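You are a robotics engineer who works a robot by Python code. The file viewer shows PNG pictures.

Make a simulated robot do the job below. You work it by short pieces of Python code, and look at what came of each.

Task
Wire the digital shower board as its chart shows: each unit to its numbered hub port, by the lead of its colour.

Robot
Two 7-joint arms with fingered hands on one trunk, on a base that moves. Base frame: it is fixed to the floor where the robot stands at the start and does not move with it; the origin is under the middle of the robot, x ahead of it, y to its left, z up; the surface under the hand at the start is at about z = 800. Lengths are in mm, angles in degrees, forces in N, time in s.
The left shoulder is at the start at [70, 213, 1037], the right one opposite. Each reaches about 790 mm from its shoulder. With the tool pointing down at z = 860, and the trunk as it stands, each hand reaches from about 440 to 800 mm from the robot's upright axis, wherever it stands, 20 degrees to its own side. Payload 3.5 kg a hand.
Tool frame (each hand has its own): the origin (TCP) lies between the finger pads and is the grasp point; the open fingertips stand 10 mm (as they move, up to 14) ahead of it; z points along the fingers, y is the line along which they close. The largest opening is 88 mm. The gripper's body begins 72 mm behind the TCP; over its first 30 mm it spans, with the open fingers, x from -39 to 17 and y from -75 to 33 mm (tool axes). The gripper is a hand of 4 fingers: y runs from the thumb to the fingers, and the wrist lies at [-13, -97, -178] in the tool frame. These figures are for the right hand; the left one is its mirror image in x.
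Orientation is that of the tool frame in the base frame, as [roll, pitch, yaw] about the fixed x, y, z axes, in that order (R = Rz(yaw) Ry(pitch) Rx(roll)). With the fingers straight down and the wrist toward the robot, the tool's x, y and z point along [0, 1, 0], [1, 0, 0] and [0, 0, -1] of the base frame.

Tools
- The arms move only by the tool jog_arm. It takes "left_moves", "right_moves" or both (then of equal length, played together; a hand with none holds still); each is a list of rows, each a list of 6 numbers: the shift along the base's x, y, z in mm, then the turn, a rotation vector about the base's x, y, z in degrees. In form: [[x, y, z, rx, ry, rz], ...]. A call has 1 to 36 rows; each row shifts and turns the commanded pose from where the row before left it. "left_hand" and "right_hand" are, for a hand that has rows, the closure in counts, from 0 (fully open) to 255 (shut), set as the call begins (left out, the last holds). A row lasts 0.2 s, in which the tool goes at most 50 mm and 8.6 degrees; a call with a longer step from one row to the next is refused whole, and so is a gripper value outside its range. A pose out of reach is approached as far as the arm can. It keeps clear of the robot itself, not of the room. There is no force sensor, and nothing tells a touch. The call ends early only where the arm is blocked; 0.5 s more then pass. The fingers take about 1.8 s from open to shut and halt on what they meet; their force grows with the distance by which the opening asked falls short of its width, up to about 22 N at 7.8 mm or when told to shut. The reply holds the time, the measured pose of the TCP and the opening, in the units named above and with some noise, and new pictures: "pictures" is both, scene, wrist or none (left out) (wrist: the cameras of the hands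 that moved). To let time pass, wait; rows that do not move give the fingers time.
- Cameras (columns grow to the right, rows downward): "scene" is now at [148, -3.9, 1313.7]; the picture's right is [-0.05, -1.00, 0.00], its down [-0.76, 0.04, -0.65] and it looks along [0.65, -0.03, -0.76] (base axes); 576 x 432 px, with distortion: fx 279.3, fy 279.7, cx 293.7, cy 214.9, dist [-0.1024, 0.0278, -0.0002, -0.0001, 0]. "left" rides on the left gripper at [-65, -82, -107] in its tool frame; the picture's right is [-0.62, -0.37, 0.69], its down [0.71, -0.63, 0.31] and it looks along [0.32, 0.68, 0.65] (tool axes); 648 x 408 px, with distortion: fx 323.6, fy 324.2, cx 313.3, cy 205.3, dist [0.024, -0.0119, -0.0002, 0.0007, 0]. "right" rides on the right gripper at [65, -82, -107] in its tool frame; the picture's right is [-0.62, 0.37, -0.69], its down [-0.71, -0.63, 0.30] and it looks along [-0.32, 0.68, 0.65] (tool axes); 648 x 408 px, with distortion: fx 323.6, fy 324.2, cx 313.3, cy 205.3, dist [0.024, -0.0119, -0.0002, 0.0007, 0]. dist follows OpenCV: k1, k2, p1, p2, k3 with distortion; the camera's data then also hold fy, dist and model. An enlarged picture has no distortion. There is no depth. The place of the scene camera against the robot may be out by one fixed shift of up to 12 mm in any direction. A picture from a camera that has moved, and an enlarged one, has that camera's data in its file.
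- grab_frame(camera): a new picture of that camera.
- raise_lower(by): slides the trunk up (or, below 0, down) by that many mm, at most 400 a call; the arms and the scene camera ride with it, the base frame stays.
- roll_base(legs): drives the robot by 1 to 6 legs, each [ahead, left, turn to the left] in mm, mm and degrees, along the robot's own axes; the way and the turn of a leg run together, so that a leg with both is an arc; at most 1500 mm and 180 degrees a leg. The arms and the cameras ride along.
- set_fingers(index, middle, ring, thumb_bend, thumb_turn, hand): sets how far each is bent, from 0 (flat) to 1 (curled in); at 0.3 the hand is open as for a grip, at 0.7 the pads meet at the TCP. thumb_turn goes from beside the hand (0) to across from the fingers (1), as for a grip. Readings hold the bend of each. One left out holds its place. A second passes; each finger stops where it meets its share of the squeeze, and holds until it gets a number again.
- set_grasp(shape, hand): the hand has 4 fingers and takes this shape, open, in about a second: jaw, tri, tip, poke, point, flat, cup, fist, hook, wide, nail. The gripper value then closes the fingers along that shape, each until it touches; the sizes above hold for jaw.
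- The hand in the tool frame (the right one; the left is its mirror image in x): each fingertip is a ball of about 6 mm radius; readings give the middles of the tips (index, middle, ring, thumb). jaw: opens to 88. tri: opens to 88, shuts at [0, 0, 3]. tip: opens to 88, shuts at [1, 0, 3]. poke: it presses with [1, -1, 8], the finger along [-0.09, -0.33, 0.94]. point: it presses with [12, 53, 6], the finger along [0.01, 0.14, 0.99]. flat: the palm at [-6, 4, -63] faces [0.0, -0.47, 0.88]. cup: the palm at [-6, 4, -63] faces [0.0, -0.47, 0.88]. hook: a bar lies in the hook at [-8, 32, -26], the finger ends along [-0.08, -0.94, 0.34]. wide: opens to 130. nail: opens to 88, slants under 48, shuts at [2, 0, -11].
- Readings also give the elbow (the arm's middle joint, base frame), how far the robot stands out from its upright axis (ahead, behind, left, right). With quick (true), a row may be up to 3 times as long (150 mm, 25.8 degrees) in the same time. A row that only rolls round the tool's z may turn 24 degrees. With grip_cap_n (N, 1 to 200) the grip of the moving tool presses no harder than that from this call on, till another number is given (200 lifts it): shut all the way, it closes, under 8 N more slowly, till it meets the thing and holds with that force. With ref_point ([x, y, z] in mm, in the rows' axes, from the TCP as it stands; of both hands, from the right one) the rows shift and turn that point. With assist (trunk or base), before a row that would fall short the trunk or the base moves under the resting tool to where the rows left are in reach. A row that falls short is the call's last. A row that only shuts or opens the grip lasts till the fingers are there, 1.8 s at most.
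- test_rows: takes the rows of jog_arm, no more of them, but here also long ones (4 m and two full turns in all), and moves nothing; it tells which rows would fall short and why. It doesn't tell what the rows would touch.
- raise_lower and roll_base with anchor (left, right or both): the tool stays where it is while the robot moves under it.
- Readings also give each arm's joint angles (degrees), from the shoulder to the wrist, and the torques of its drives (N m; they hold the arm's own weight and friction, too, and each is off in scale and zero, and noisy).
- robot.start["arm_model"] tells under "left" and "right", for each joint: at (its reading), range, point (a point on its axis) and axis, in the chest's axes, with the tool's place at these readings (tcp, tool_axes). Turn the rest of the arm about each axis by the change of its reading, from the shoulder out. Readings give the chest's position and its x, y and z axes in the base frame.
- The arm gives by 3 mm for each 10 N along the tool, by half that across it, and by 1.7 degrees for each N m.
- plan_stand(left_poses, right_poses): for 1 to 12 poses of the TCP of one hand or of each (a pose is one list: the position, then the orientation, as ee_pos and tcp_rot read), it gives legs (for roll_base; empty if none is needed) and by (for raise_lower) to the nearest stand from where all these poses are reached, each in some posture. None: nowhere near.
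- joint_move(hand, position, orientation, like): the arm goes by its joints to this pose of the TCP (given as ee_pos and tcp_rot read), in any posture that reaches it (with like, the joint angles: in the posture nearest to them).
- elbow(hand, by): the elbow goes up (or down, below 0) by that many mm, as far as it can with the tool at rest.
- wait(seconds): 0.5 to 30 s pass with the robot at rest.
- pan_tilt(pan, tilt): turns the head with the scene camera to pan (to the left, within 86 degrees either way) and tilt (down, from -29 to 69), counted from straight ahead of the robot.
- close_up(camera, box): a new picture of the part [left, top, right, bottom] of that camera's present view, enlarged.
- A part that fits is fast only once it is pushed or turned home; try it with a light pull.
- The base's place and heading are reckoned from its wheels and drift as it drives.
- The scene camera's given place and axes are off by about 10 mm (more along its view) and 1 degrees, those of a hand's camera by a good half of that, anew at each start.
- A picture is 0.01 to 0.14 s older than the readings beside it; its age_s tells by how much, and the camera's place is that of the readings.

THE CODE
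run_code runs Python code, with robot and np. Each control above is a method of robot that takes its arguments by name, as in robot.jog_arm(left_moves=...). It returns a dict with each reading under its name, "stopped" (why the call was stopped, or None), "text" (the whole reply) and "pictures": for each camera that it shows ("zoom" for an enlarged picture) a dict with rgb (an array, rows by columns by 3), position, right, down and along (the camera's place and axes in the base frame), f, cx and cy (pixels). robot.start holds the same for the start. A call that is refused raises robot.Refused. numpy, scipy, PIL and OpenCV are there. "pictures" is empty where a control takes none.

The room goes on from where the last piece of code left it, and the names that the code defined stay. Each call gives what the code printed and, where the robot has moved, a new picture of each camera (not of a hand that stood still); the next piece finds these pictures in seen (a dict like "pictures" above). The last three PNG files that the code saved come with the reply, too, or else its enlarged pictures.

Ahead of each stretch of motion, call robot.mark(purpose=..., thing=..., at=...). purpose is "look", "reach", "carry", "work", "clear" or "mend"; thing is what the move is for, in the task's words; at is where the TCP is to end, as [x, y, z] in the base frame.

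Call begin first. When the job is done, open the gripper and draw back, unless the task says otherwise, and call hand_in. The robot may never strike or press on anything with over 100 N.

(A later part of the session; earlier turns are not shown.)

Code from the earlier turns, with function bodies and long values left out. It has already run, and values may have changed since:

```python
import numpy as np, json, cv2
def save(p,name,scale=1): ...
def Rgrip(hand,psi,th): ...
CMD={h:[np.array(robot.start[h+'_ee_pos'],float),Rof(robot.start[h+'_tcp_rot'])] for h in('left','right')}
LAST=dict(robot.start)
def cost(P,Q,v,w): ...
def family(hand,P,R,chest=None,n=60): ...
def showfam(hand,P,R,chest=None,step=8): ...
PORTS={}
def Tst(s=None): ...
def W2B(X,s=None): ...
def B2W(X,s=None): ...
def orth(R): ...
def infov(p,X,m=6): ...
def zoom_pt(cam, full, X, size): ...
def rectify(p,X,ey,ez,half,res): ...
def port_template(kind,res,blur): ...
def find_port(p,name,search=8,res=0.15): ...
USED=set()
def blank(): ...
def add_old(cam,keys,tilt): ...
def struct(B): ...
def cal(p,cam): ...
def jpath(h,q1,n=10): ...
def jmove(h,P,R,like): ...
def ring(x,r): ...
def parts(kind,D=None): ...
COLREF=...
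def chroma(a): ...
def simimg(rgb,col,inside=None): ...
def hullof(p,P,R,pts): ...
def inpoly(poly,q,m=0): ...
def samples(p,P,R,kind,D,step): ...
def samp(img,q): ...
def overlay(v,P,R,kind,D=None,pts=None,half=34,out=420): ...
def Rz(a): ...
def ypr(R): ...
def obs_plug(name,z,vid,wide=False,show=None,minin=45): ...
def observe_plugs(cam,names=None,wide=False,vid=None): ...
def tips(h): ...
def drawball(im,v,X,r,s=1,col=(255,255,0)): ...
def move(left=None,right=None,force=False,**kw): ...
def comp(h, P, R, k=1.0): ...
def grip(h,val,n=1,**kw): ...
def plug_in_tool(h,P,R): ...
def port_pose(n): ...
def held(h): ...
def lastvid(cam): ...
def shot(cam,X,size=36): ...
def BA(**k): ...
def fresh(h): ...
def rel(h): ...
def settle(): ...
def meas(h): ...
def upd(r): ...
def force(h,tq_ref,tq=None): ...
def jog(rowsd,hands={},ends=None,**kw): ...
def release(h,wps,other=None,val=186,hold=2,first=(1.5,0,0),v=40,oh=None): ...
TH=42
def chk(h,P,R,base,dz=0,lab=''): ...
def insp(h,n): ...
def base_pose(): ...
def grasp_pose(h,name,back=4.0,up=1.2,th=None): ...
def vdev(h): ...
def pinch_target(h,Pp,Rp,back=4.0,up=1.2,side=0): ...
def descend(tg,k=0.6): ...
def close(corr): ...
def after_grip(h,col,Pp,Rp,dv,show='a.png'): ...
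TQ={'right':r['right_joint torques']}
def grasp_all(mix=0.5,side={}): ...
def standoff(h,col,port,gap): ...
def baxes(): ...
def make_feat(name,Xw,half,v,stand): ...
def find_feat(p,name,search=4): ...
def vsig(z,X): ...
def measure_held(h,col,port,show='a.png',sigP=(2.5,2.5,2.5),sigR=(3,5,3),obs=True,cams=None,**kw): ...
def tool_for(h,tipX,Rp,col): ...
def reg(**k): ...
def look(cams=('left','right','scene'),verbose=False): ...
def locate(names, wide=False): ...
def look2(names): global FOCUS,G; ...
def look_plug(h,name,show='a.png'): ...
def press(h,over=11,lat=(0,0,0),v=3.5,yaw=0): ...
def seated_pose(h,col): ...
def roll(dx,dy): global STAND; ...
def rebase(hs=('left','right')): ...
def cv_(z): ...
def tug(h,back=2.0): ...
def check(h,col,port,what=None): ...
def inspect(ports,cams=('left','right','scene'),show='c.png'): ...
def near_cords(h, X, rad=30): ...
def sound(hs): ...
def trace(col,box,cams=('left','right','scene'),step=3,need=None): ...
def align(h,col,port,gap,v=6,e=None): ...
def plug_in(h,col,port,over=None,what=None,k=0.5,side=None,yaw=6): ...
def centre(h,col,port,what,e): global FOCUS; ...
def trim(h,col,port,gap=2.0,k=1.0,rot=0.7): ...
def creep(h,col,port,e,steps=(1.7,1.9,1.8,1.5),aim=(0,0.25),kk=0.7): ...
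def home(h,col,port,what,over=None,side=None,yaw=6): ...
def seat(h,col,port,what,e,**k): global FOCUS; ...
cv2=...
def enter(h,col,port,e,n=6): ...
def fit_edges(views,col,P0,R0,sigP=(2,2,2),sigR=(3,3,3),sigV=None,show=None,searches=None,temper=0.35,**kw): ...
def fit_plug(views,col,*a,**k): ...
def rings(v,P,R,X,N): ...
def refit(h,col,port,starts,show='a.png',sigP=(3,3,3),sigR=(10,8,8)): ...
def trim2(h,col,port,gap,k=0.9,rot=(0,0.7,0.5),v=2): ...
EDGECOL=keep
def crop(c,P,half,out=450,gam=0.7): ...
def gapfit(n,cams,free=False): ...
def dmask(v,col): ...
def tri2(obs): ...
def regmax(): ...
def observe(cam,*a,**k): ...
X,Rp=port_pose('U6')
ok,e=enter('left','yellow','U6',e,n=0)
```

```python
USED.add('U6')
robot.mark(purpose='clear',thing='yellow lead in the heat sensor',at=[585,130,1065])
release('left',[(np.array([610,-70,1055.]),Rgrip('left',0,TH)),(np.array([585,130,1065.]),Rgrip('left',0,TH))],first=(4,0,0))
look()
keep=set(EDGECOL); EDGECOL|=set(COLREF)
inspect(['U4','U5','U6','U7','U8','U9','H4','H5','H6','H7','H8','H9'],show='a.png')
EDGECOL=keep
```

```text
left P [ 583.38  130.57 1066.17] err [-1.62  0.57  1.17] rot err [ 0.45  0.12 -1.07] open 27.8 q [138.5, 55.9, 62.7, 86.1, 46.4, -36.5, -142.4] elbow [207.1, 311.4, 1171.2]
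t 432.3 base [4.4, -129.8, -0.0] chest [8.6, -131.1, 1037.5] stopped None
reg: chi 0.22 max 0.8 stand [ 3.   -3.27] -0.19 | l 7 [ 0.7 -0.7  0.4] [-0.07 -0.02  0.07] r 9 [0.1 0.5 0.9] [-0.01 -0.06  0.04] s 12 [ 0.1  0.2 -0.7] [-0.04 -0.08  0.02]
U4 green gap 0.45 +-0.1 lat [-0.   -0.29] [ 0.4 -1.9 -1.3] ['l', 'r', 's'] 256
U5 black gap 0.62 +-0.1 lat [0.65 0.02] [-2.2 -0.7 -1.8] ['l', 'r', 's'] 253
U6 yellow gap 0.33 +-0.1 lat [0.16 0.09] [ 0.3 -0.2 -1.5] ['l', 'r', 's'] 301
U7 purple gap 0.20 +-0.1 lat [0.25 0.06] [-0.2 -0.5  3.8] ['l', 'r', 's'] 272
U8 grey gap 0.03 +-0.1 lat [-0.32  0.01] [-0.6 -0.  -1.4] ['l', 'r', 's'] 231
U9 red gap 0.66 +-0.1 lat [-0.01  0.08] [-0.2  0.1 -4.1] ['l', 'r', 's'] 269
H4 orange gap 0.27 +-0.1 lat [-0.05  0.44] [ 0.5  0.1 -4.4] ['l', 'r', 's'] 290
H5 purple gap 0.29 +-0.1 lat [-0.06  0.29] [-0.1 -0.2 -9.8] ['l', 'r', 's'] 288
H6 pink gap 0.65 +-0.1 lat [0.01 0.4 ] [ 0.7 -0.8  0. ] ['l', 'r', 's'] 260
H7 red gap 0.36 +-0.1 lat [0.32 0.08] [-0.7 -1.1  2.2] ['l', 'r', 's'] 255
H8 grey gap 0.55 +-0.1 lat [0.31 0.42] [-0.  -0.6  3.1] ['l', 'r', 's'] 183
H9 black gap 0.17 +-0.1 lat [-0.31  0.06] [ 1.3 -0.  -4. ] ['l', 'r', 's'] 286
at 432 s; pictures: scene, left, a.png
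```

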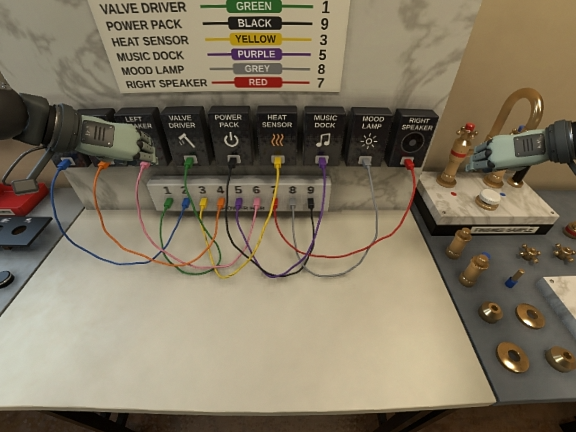

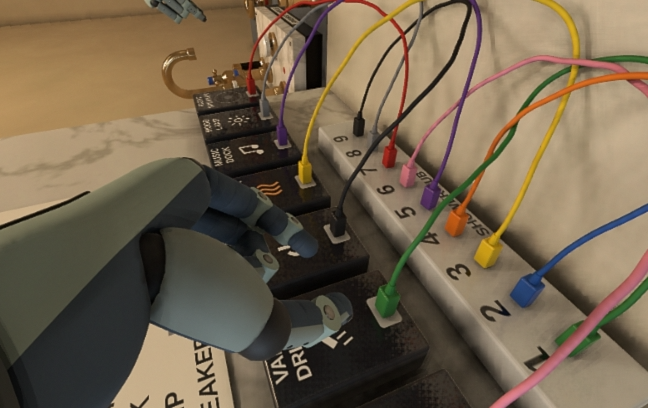

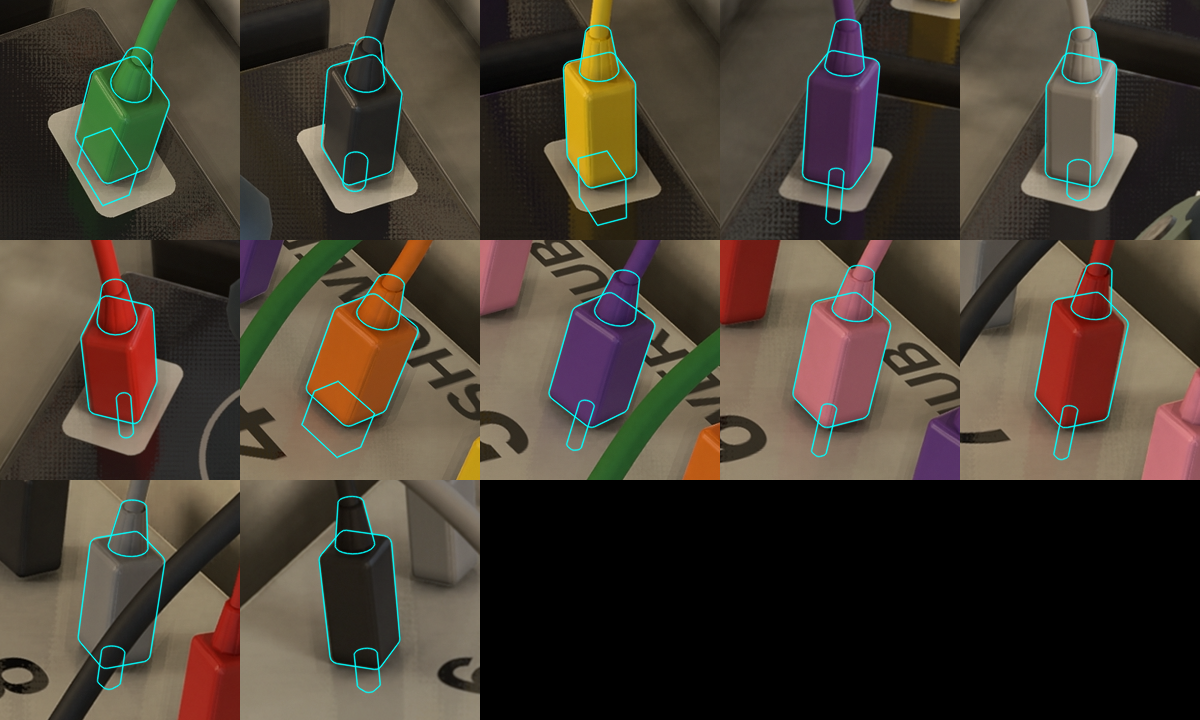

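```python
robot.mark(purpose='clear',thing='the wired board',at=[540,375,1070])
move(left=[(np.array([540,375,1070.]),Rgrip('left',0,TH))],right=[(np.array([540,-450,1070.]),Rgrip('right',0,TH))],lh=0,rh=0,v=36)
upd(robot.wait(seconds=1.0))
look()
keep=set(EDGECOL); EDGECOL|=set(COLREF)
inspect(['U1','U2','U3','U4','U5','H1','H2','H3','H4','H6'],show='a.png')
EDGECOL=keep
z=robot.close_up(camera='scene',box=[20,0,440,315])['pictures']['zoom']; save(cv2.resize(z['rgb'],None,fx=2,fy=2,interpolation=cv2.INTER_CUBIC),'b.png')
print(LAST['left_opening'],LAST['right_opening'])
```

```text
left P [ 540.38  376.89 1072.21] err [0.38 1.89 2.21] rot err [ 0.71  0.17 -1.19] open 85.8 q [150.3, 53.4, 16.1, 47.0, 27.1, -82.1, -158.1] elbow [192.4, 314.3, 1183.4]
right P [ 540.05 -452.99 1071.03] err [ 0.05 -2.99  1.03] rot err [ 0.89  0.34 -0.12] open 83.1 q [170.0, 39.9, -6.0, 92.4, -19.7, -47.6, -110.3] elbow [138.5, -536.0, 1253.9]
t 435.2 base [4.4, -129.8, -0.0] chest [6.4, -130.3, 1037.2] stopped None
reg: chi 0.23 max 0.8 stand [ 2.85 -3.42] -0.2 | l 10 [ 0.5 -1.1 -0.4] [0.03 0.01 0.08] r 10 [-0.   0.6 -0.2] [0.05 0.   0.12] s 12 [ 0.3  0.1 -0.3] [-0.01 -0.04  0.01]
U1 blue gap 0.03 +-0.1 lat [-0.33 -0.04] [ 0.5 -0.7 -1.8] ['l', 'r', 's'] 285
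U2 orange gap 0.19 +-0.1 lat [-0.13  0.13] [ 0.3 -0.4 -1.1] ['l', 'r', 's'] 281
U3 pink gap 0.46 +-0.1 lat [-0.05  0.16] [-0.2 -0.2  8.7] ['l', 'r', 's'] 264
U4 green gap 0.44 +-0.1 lat [-0.03 -0.27] [ 0.7 -1.6 -0.5] ['l', 'r', 's'] 269
U5 black gap 0.67 +-0.1 lat [0.6  0.14] [-2.1 -0.6 -1.9] ['l', 'r', 's'] 233
H1 green gap -0.15 +-0.1 lat [ 0.33 -0.02] [-1.6 -0.2  0.7] ['l', 'r', 's'] 215
H2 blue gap -0.01 +-0.1 lat [-0.35  0.35] [ 0.4  0.8 -2.6] ['l', 'r', 's'] 268
H3 yellow gap 0.61 +-0.1 lat [-0.59  0.18] [ 1.8 -0.6 -1.8] ['l', 'r', 's'] 285
H4 orange gap -0.12 +-0.1 lat [-0.06  0.27] [-0.4  1.1 -1.4] ['l', 'r', 's'] 239
H6 pink gap 0.12 +-0.1 lat [-0.03  0.16] [ 0.7 -0.  -0.3] ['l', 'r', 's'] 235
85.8 83.1
at 436 s; pictures: scene, right, left, a.png, b.png
```

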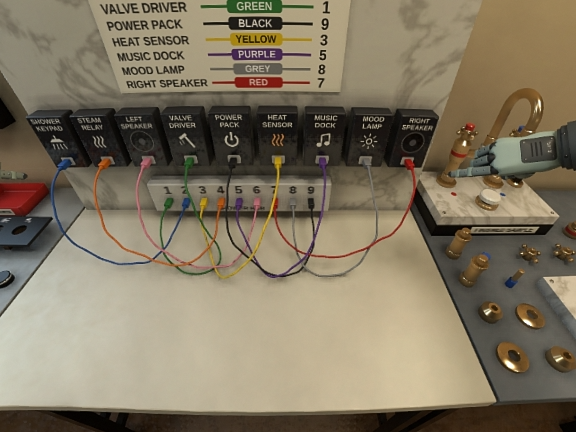

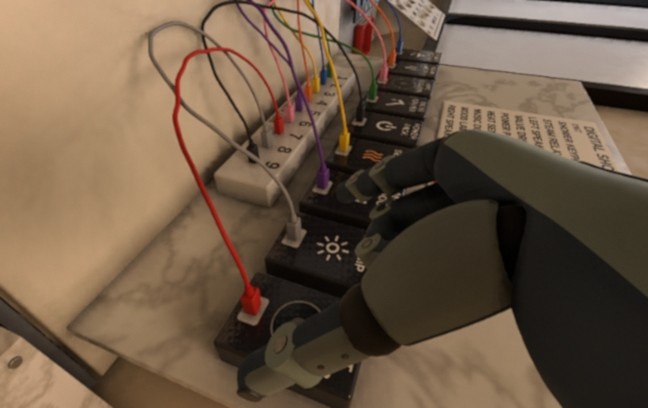

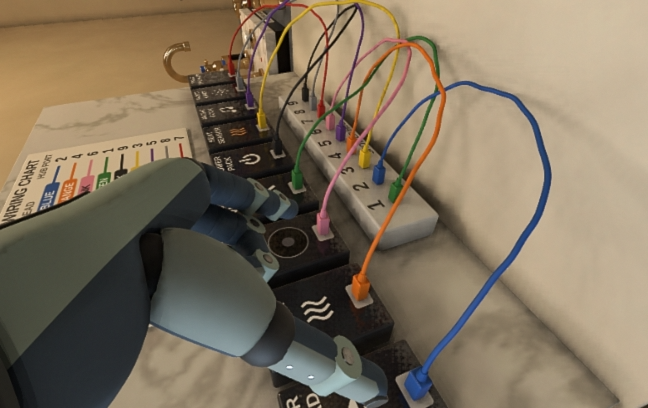

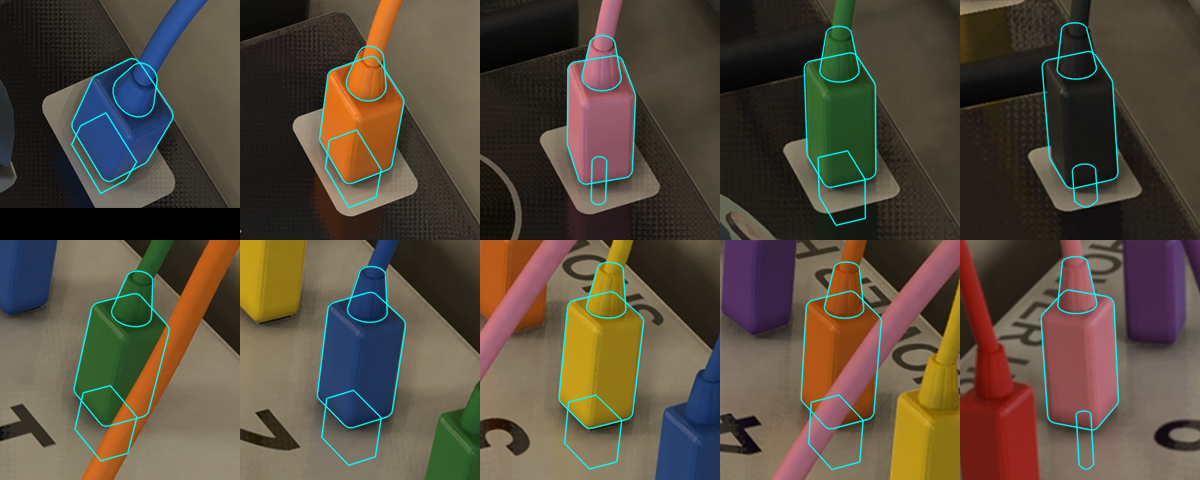

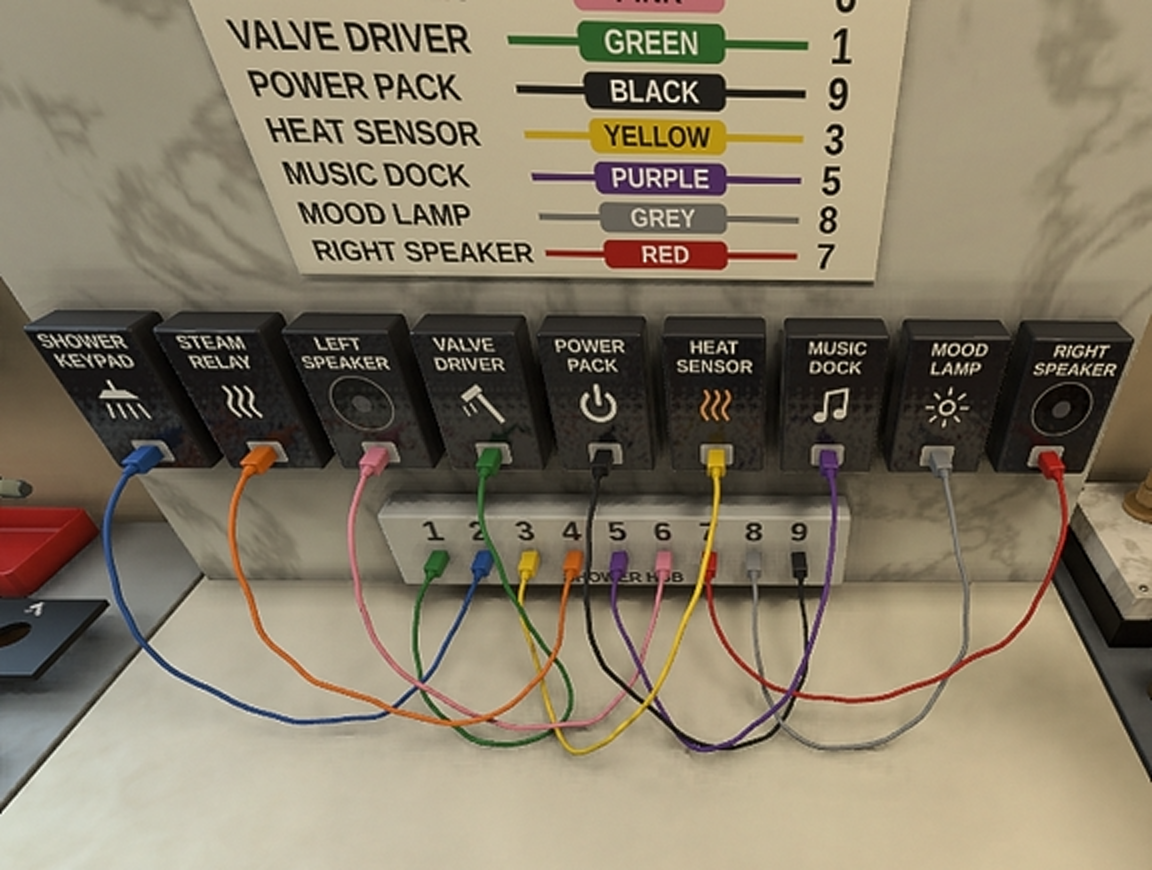

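```python
save(np.concatenate([np.concatenate([crop('left',W2B(PORTS[n])-[4,0,0],15,380) for n in row],1) for row in (('H2','H3','H4'),('U4','U5','U6'))],0),'b.png')
for n in ('H2','H3','H4','U4','U5','U6'): print(n,[(c,gapfit(n,[c])) for c in ('left','right','scene')])
```

```text
H2 [('left', (np.float64(0.25), 101)), ('right', (np.float64(0.19), 100)), ('scene', (np.float64(-0.57), 74))]
H3 [('left', (np.float64(0.71), 96)), ('right', (np.float64(0.43), 94)), ('scene', (np.float64(-0.24), 81))]
H4 [('left', (np.float64(-0.06), 77)), ('right', (np.float64(-0.1), 76)), ('scene', (np.float64(-0.37), 83))]
U4 [('left', (np.float64(0.61), 93)), ('right', (np.float64(0.19), 96)), ('scene', (np.float64(0.33), 76))]
U5 [('left', (np.float64(0.27), 92)), ('right', (np.float64(1.16), 94)), ('scene', (np.float64(0.77), 70))]
U6 [('left', (np.float64(0.32), 101)), ('right', (np.float64(0.24), 91)), ('scene', (np.float64(0.28), 87))]
at 436 s; pictures: b.png
```

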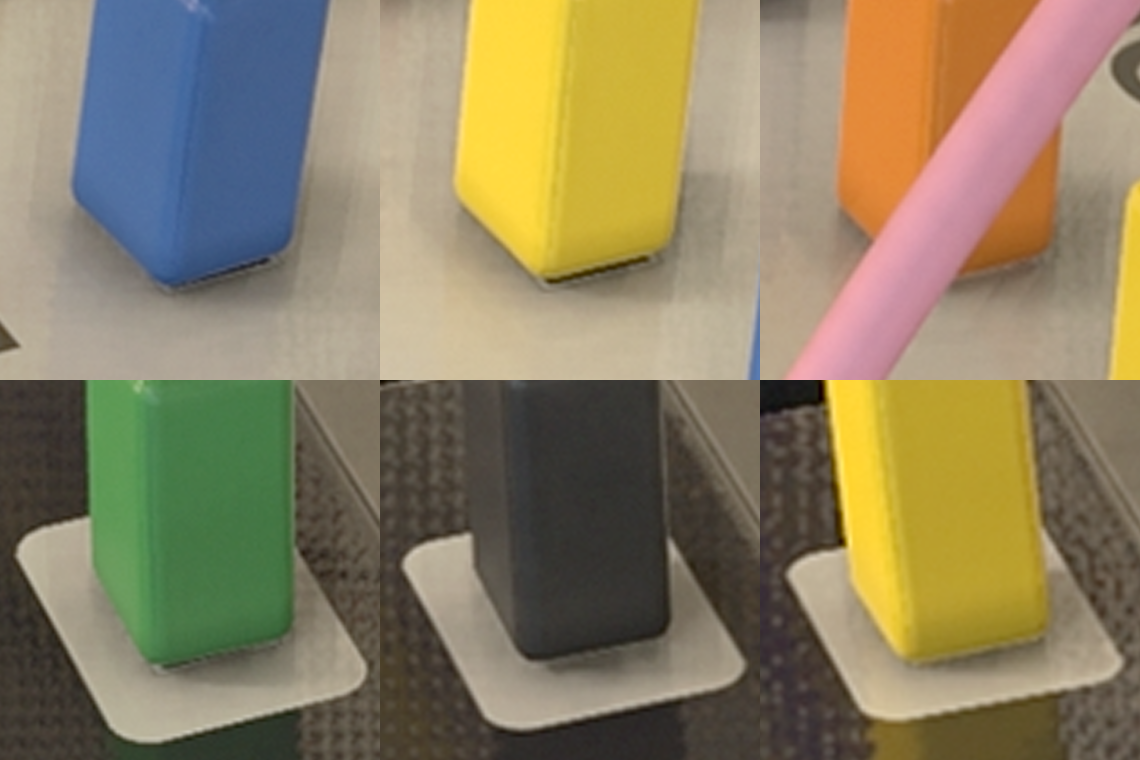

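Request:
hand_in()

```text
Handed in.
```

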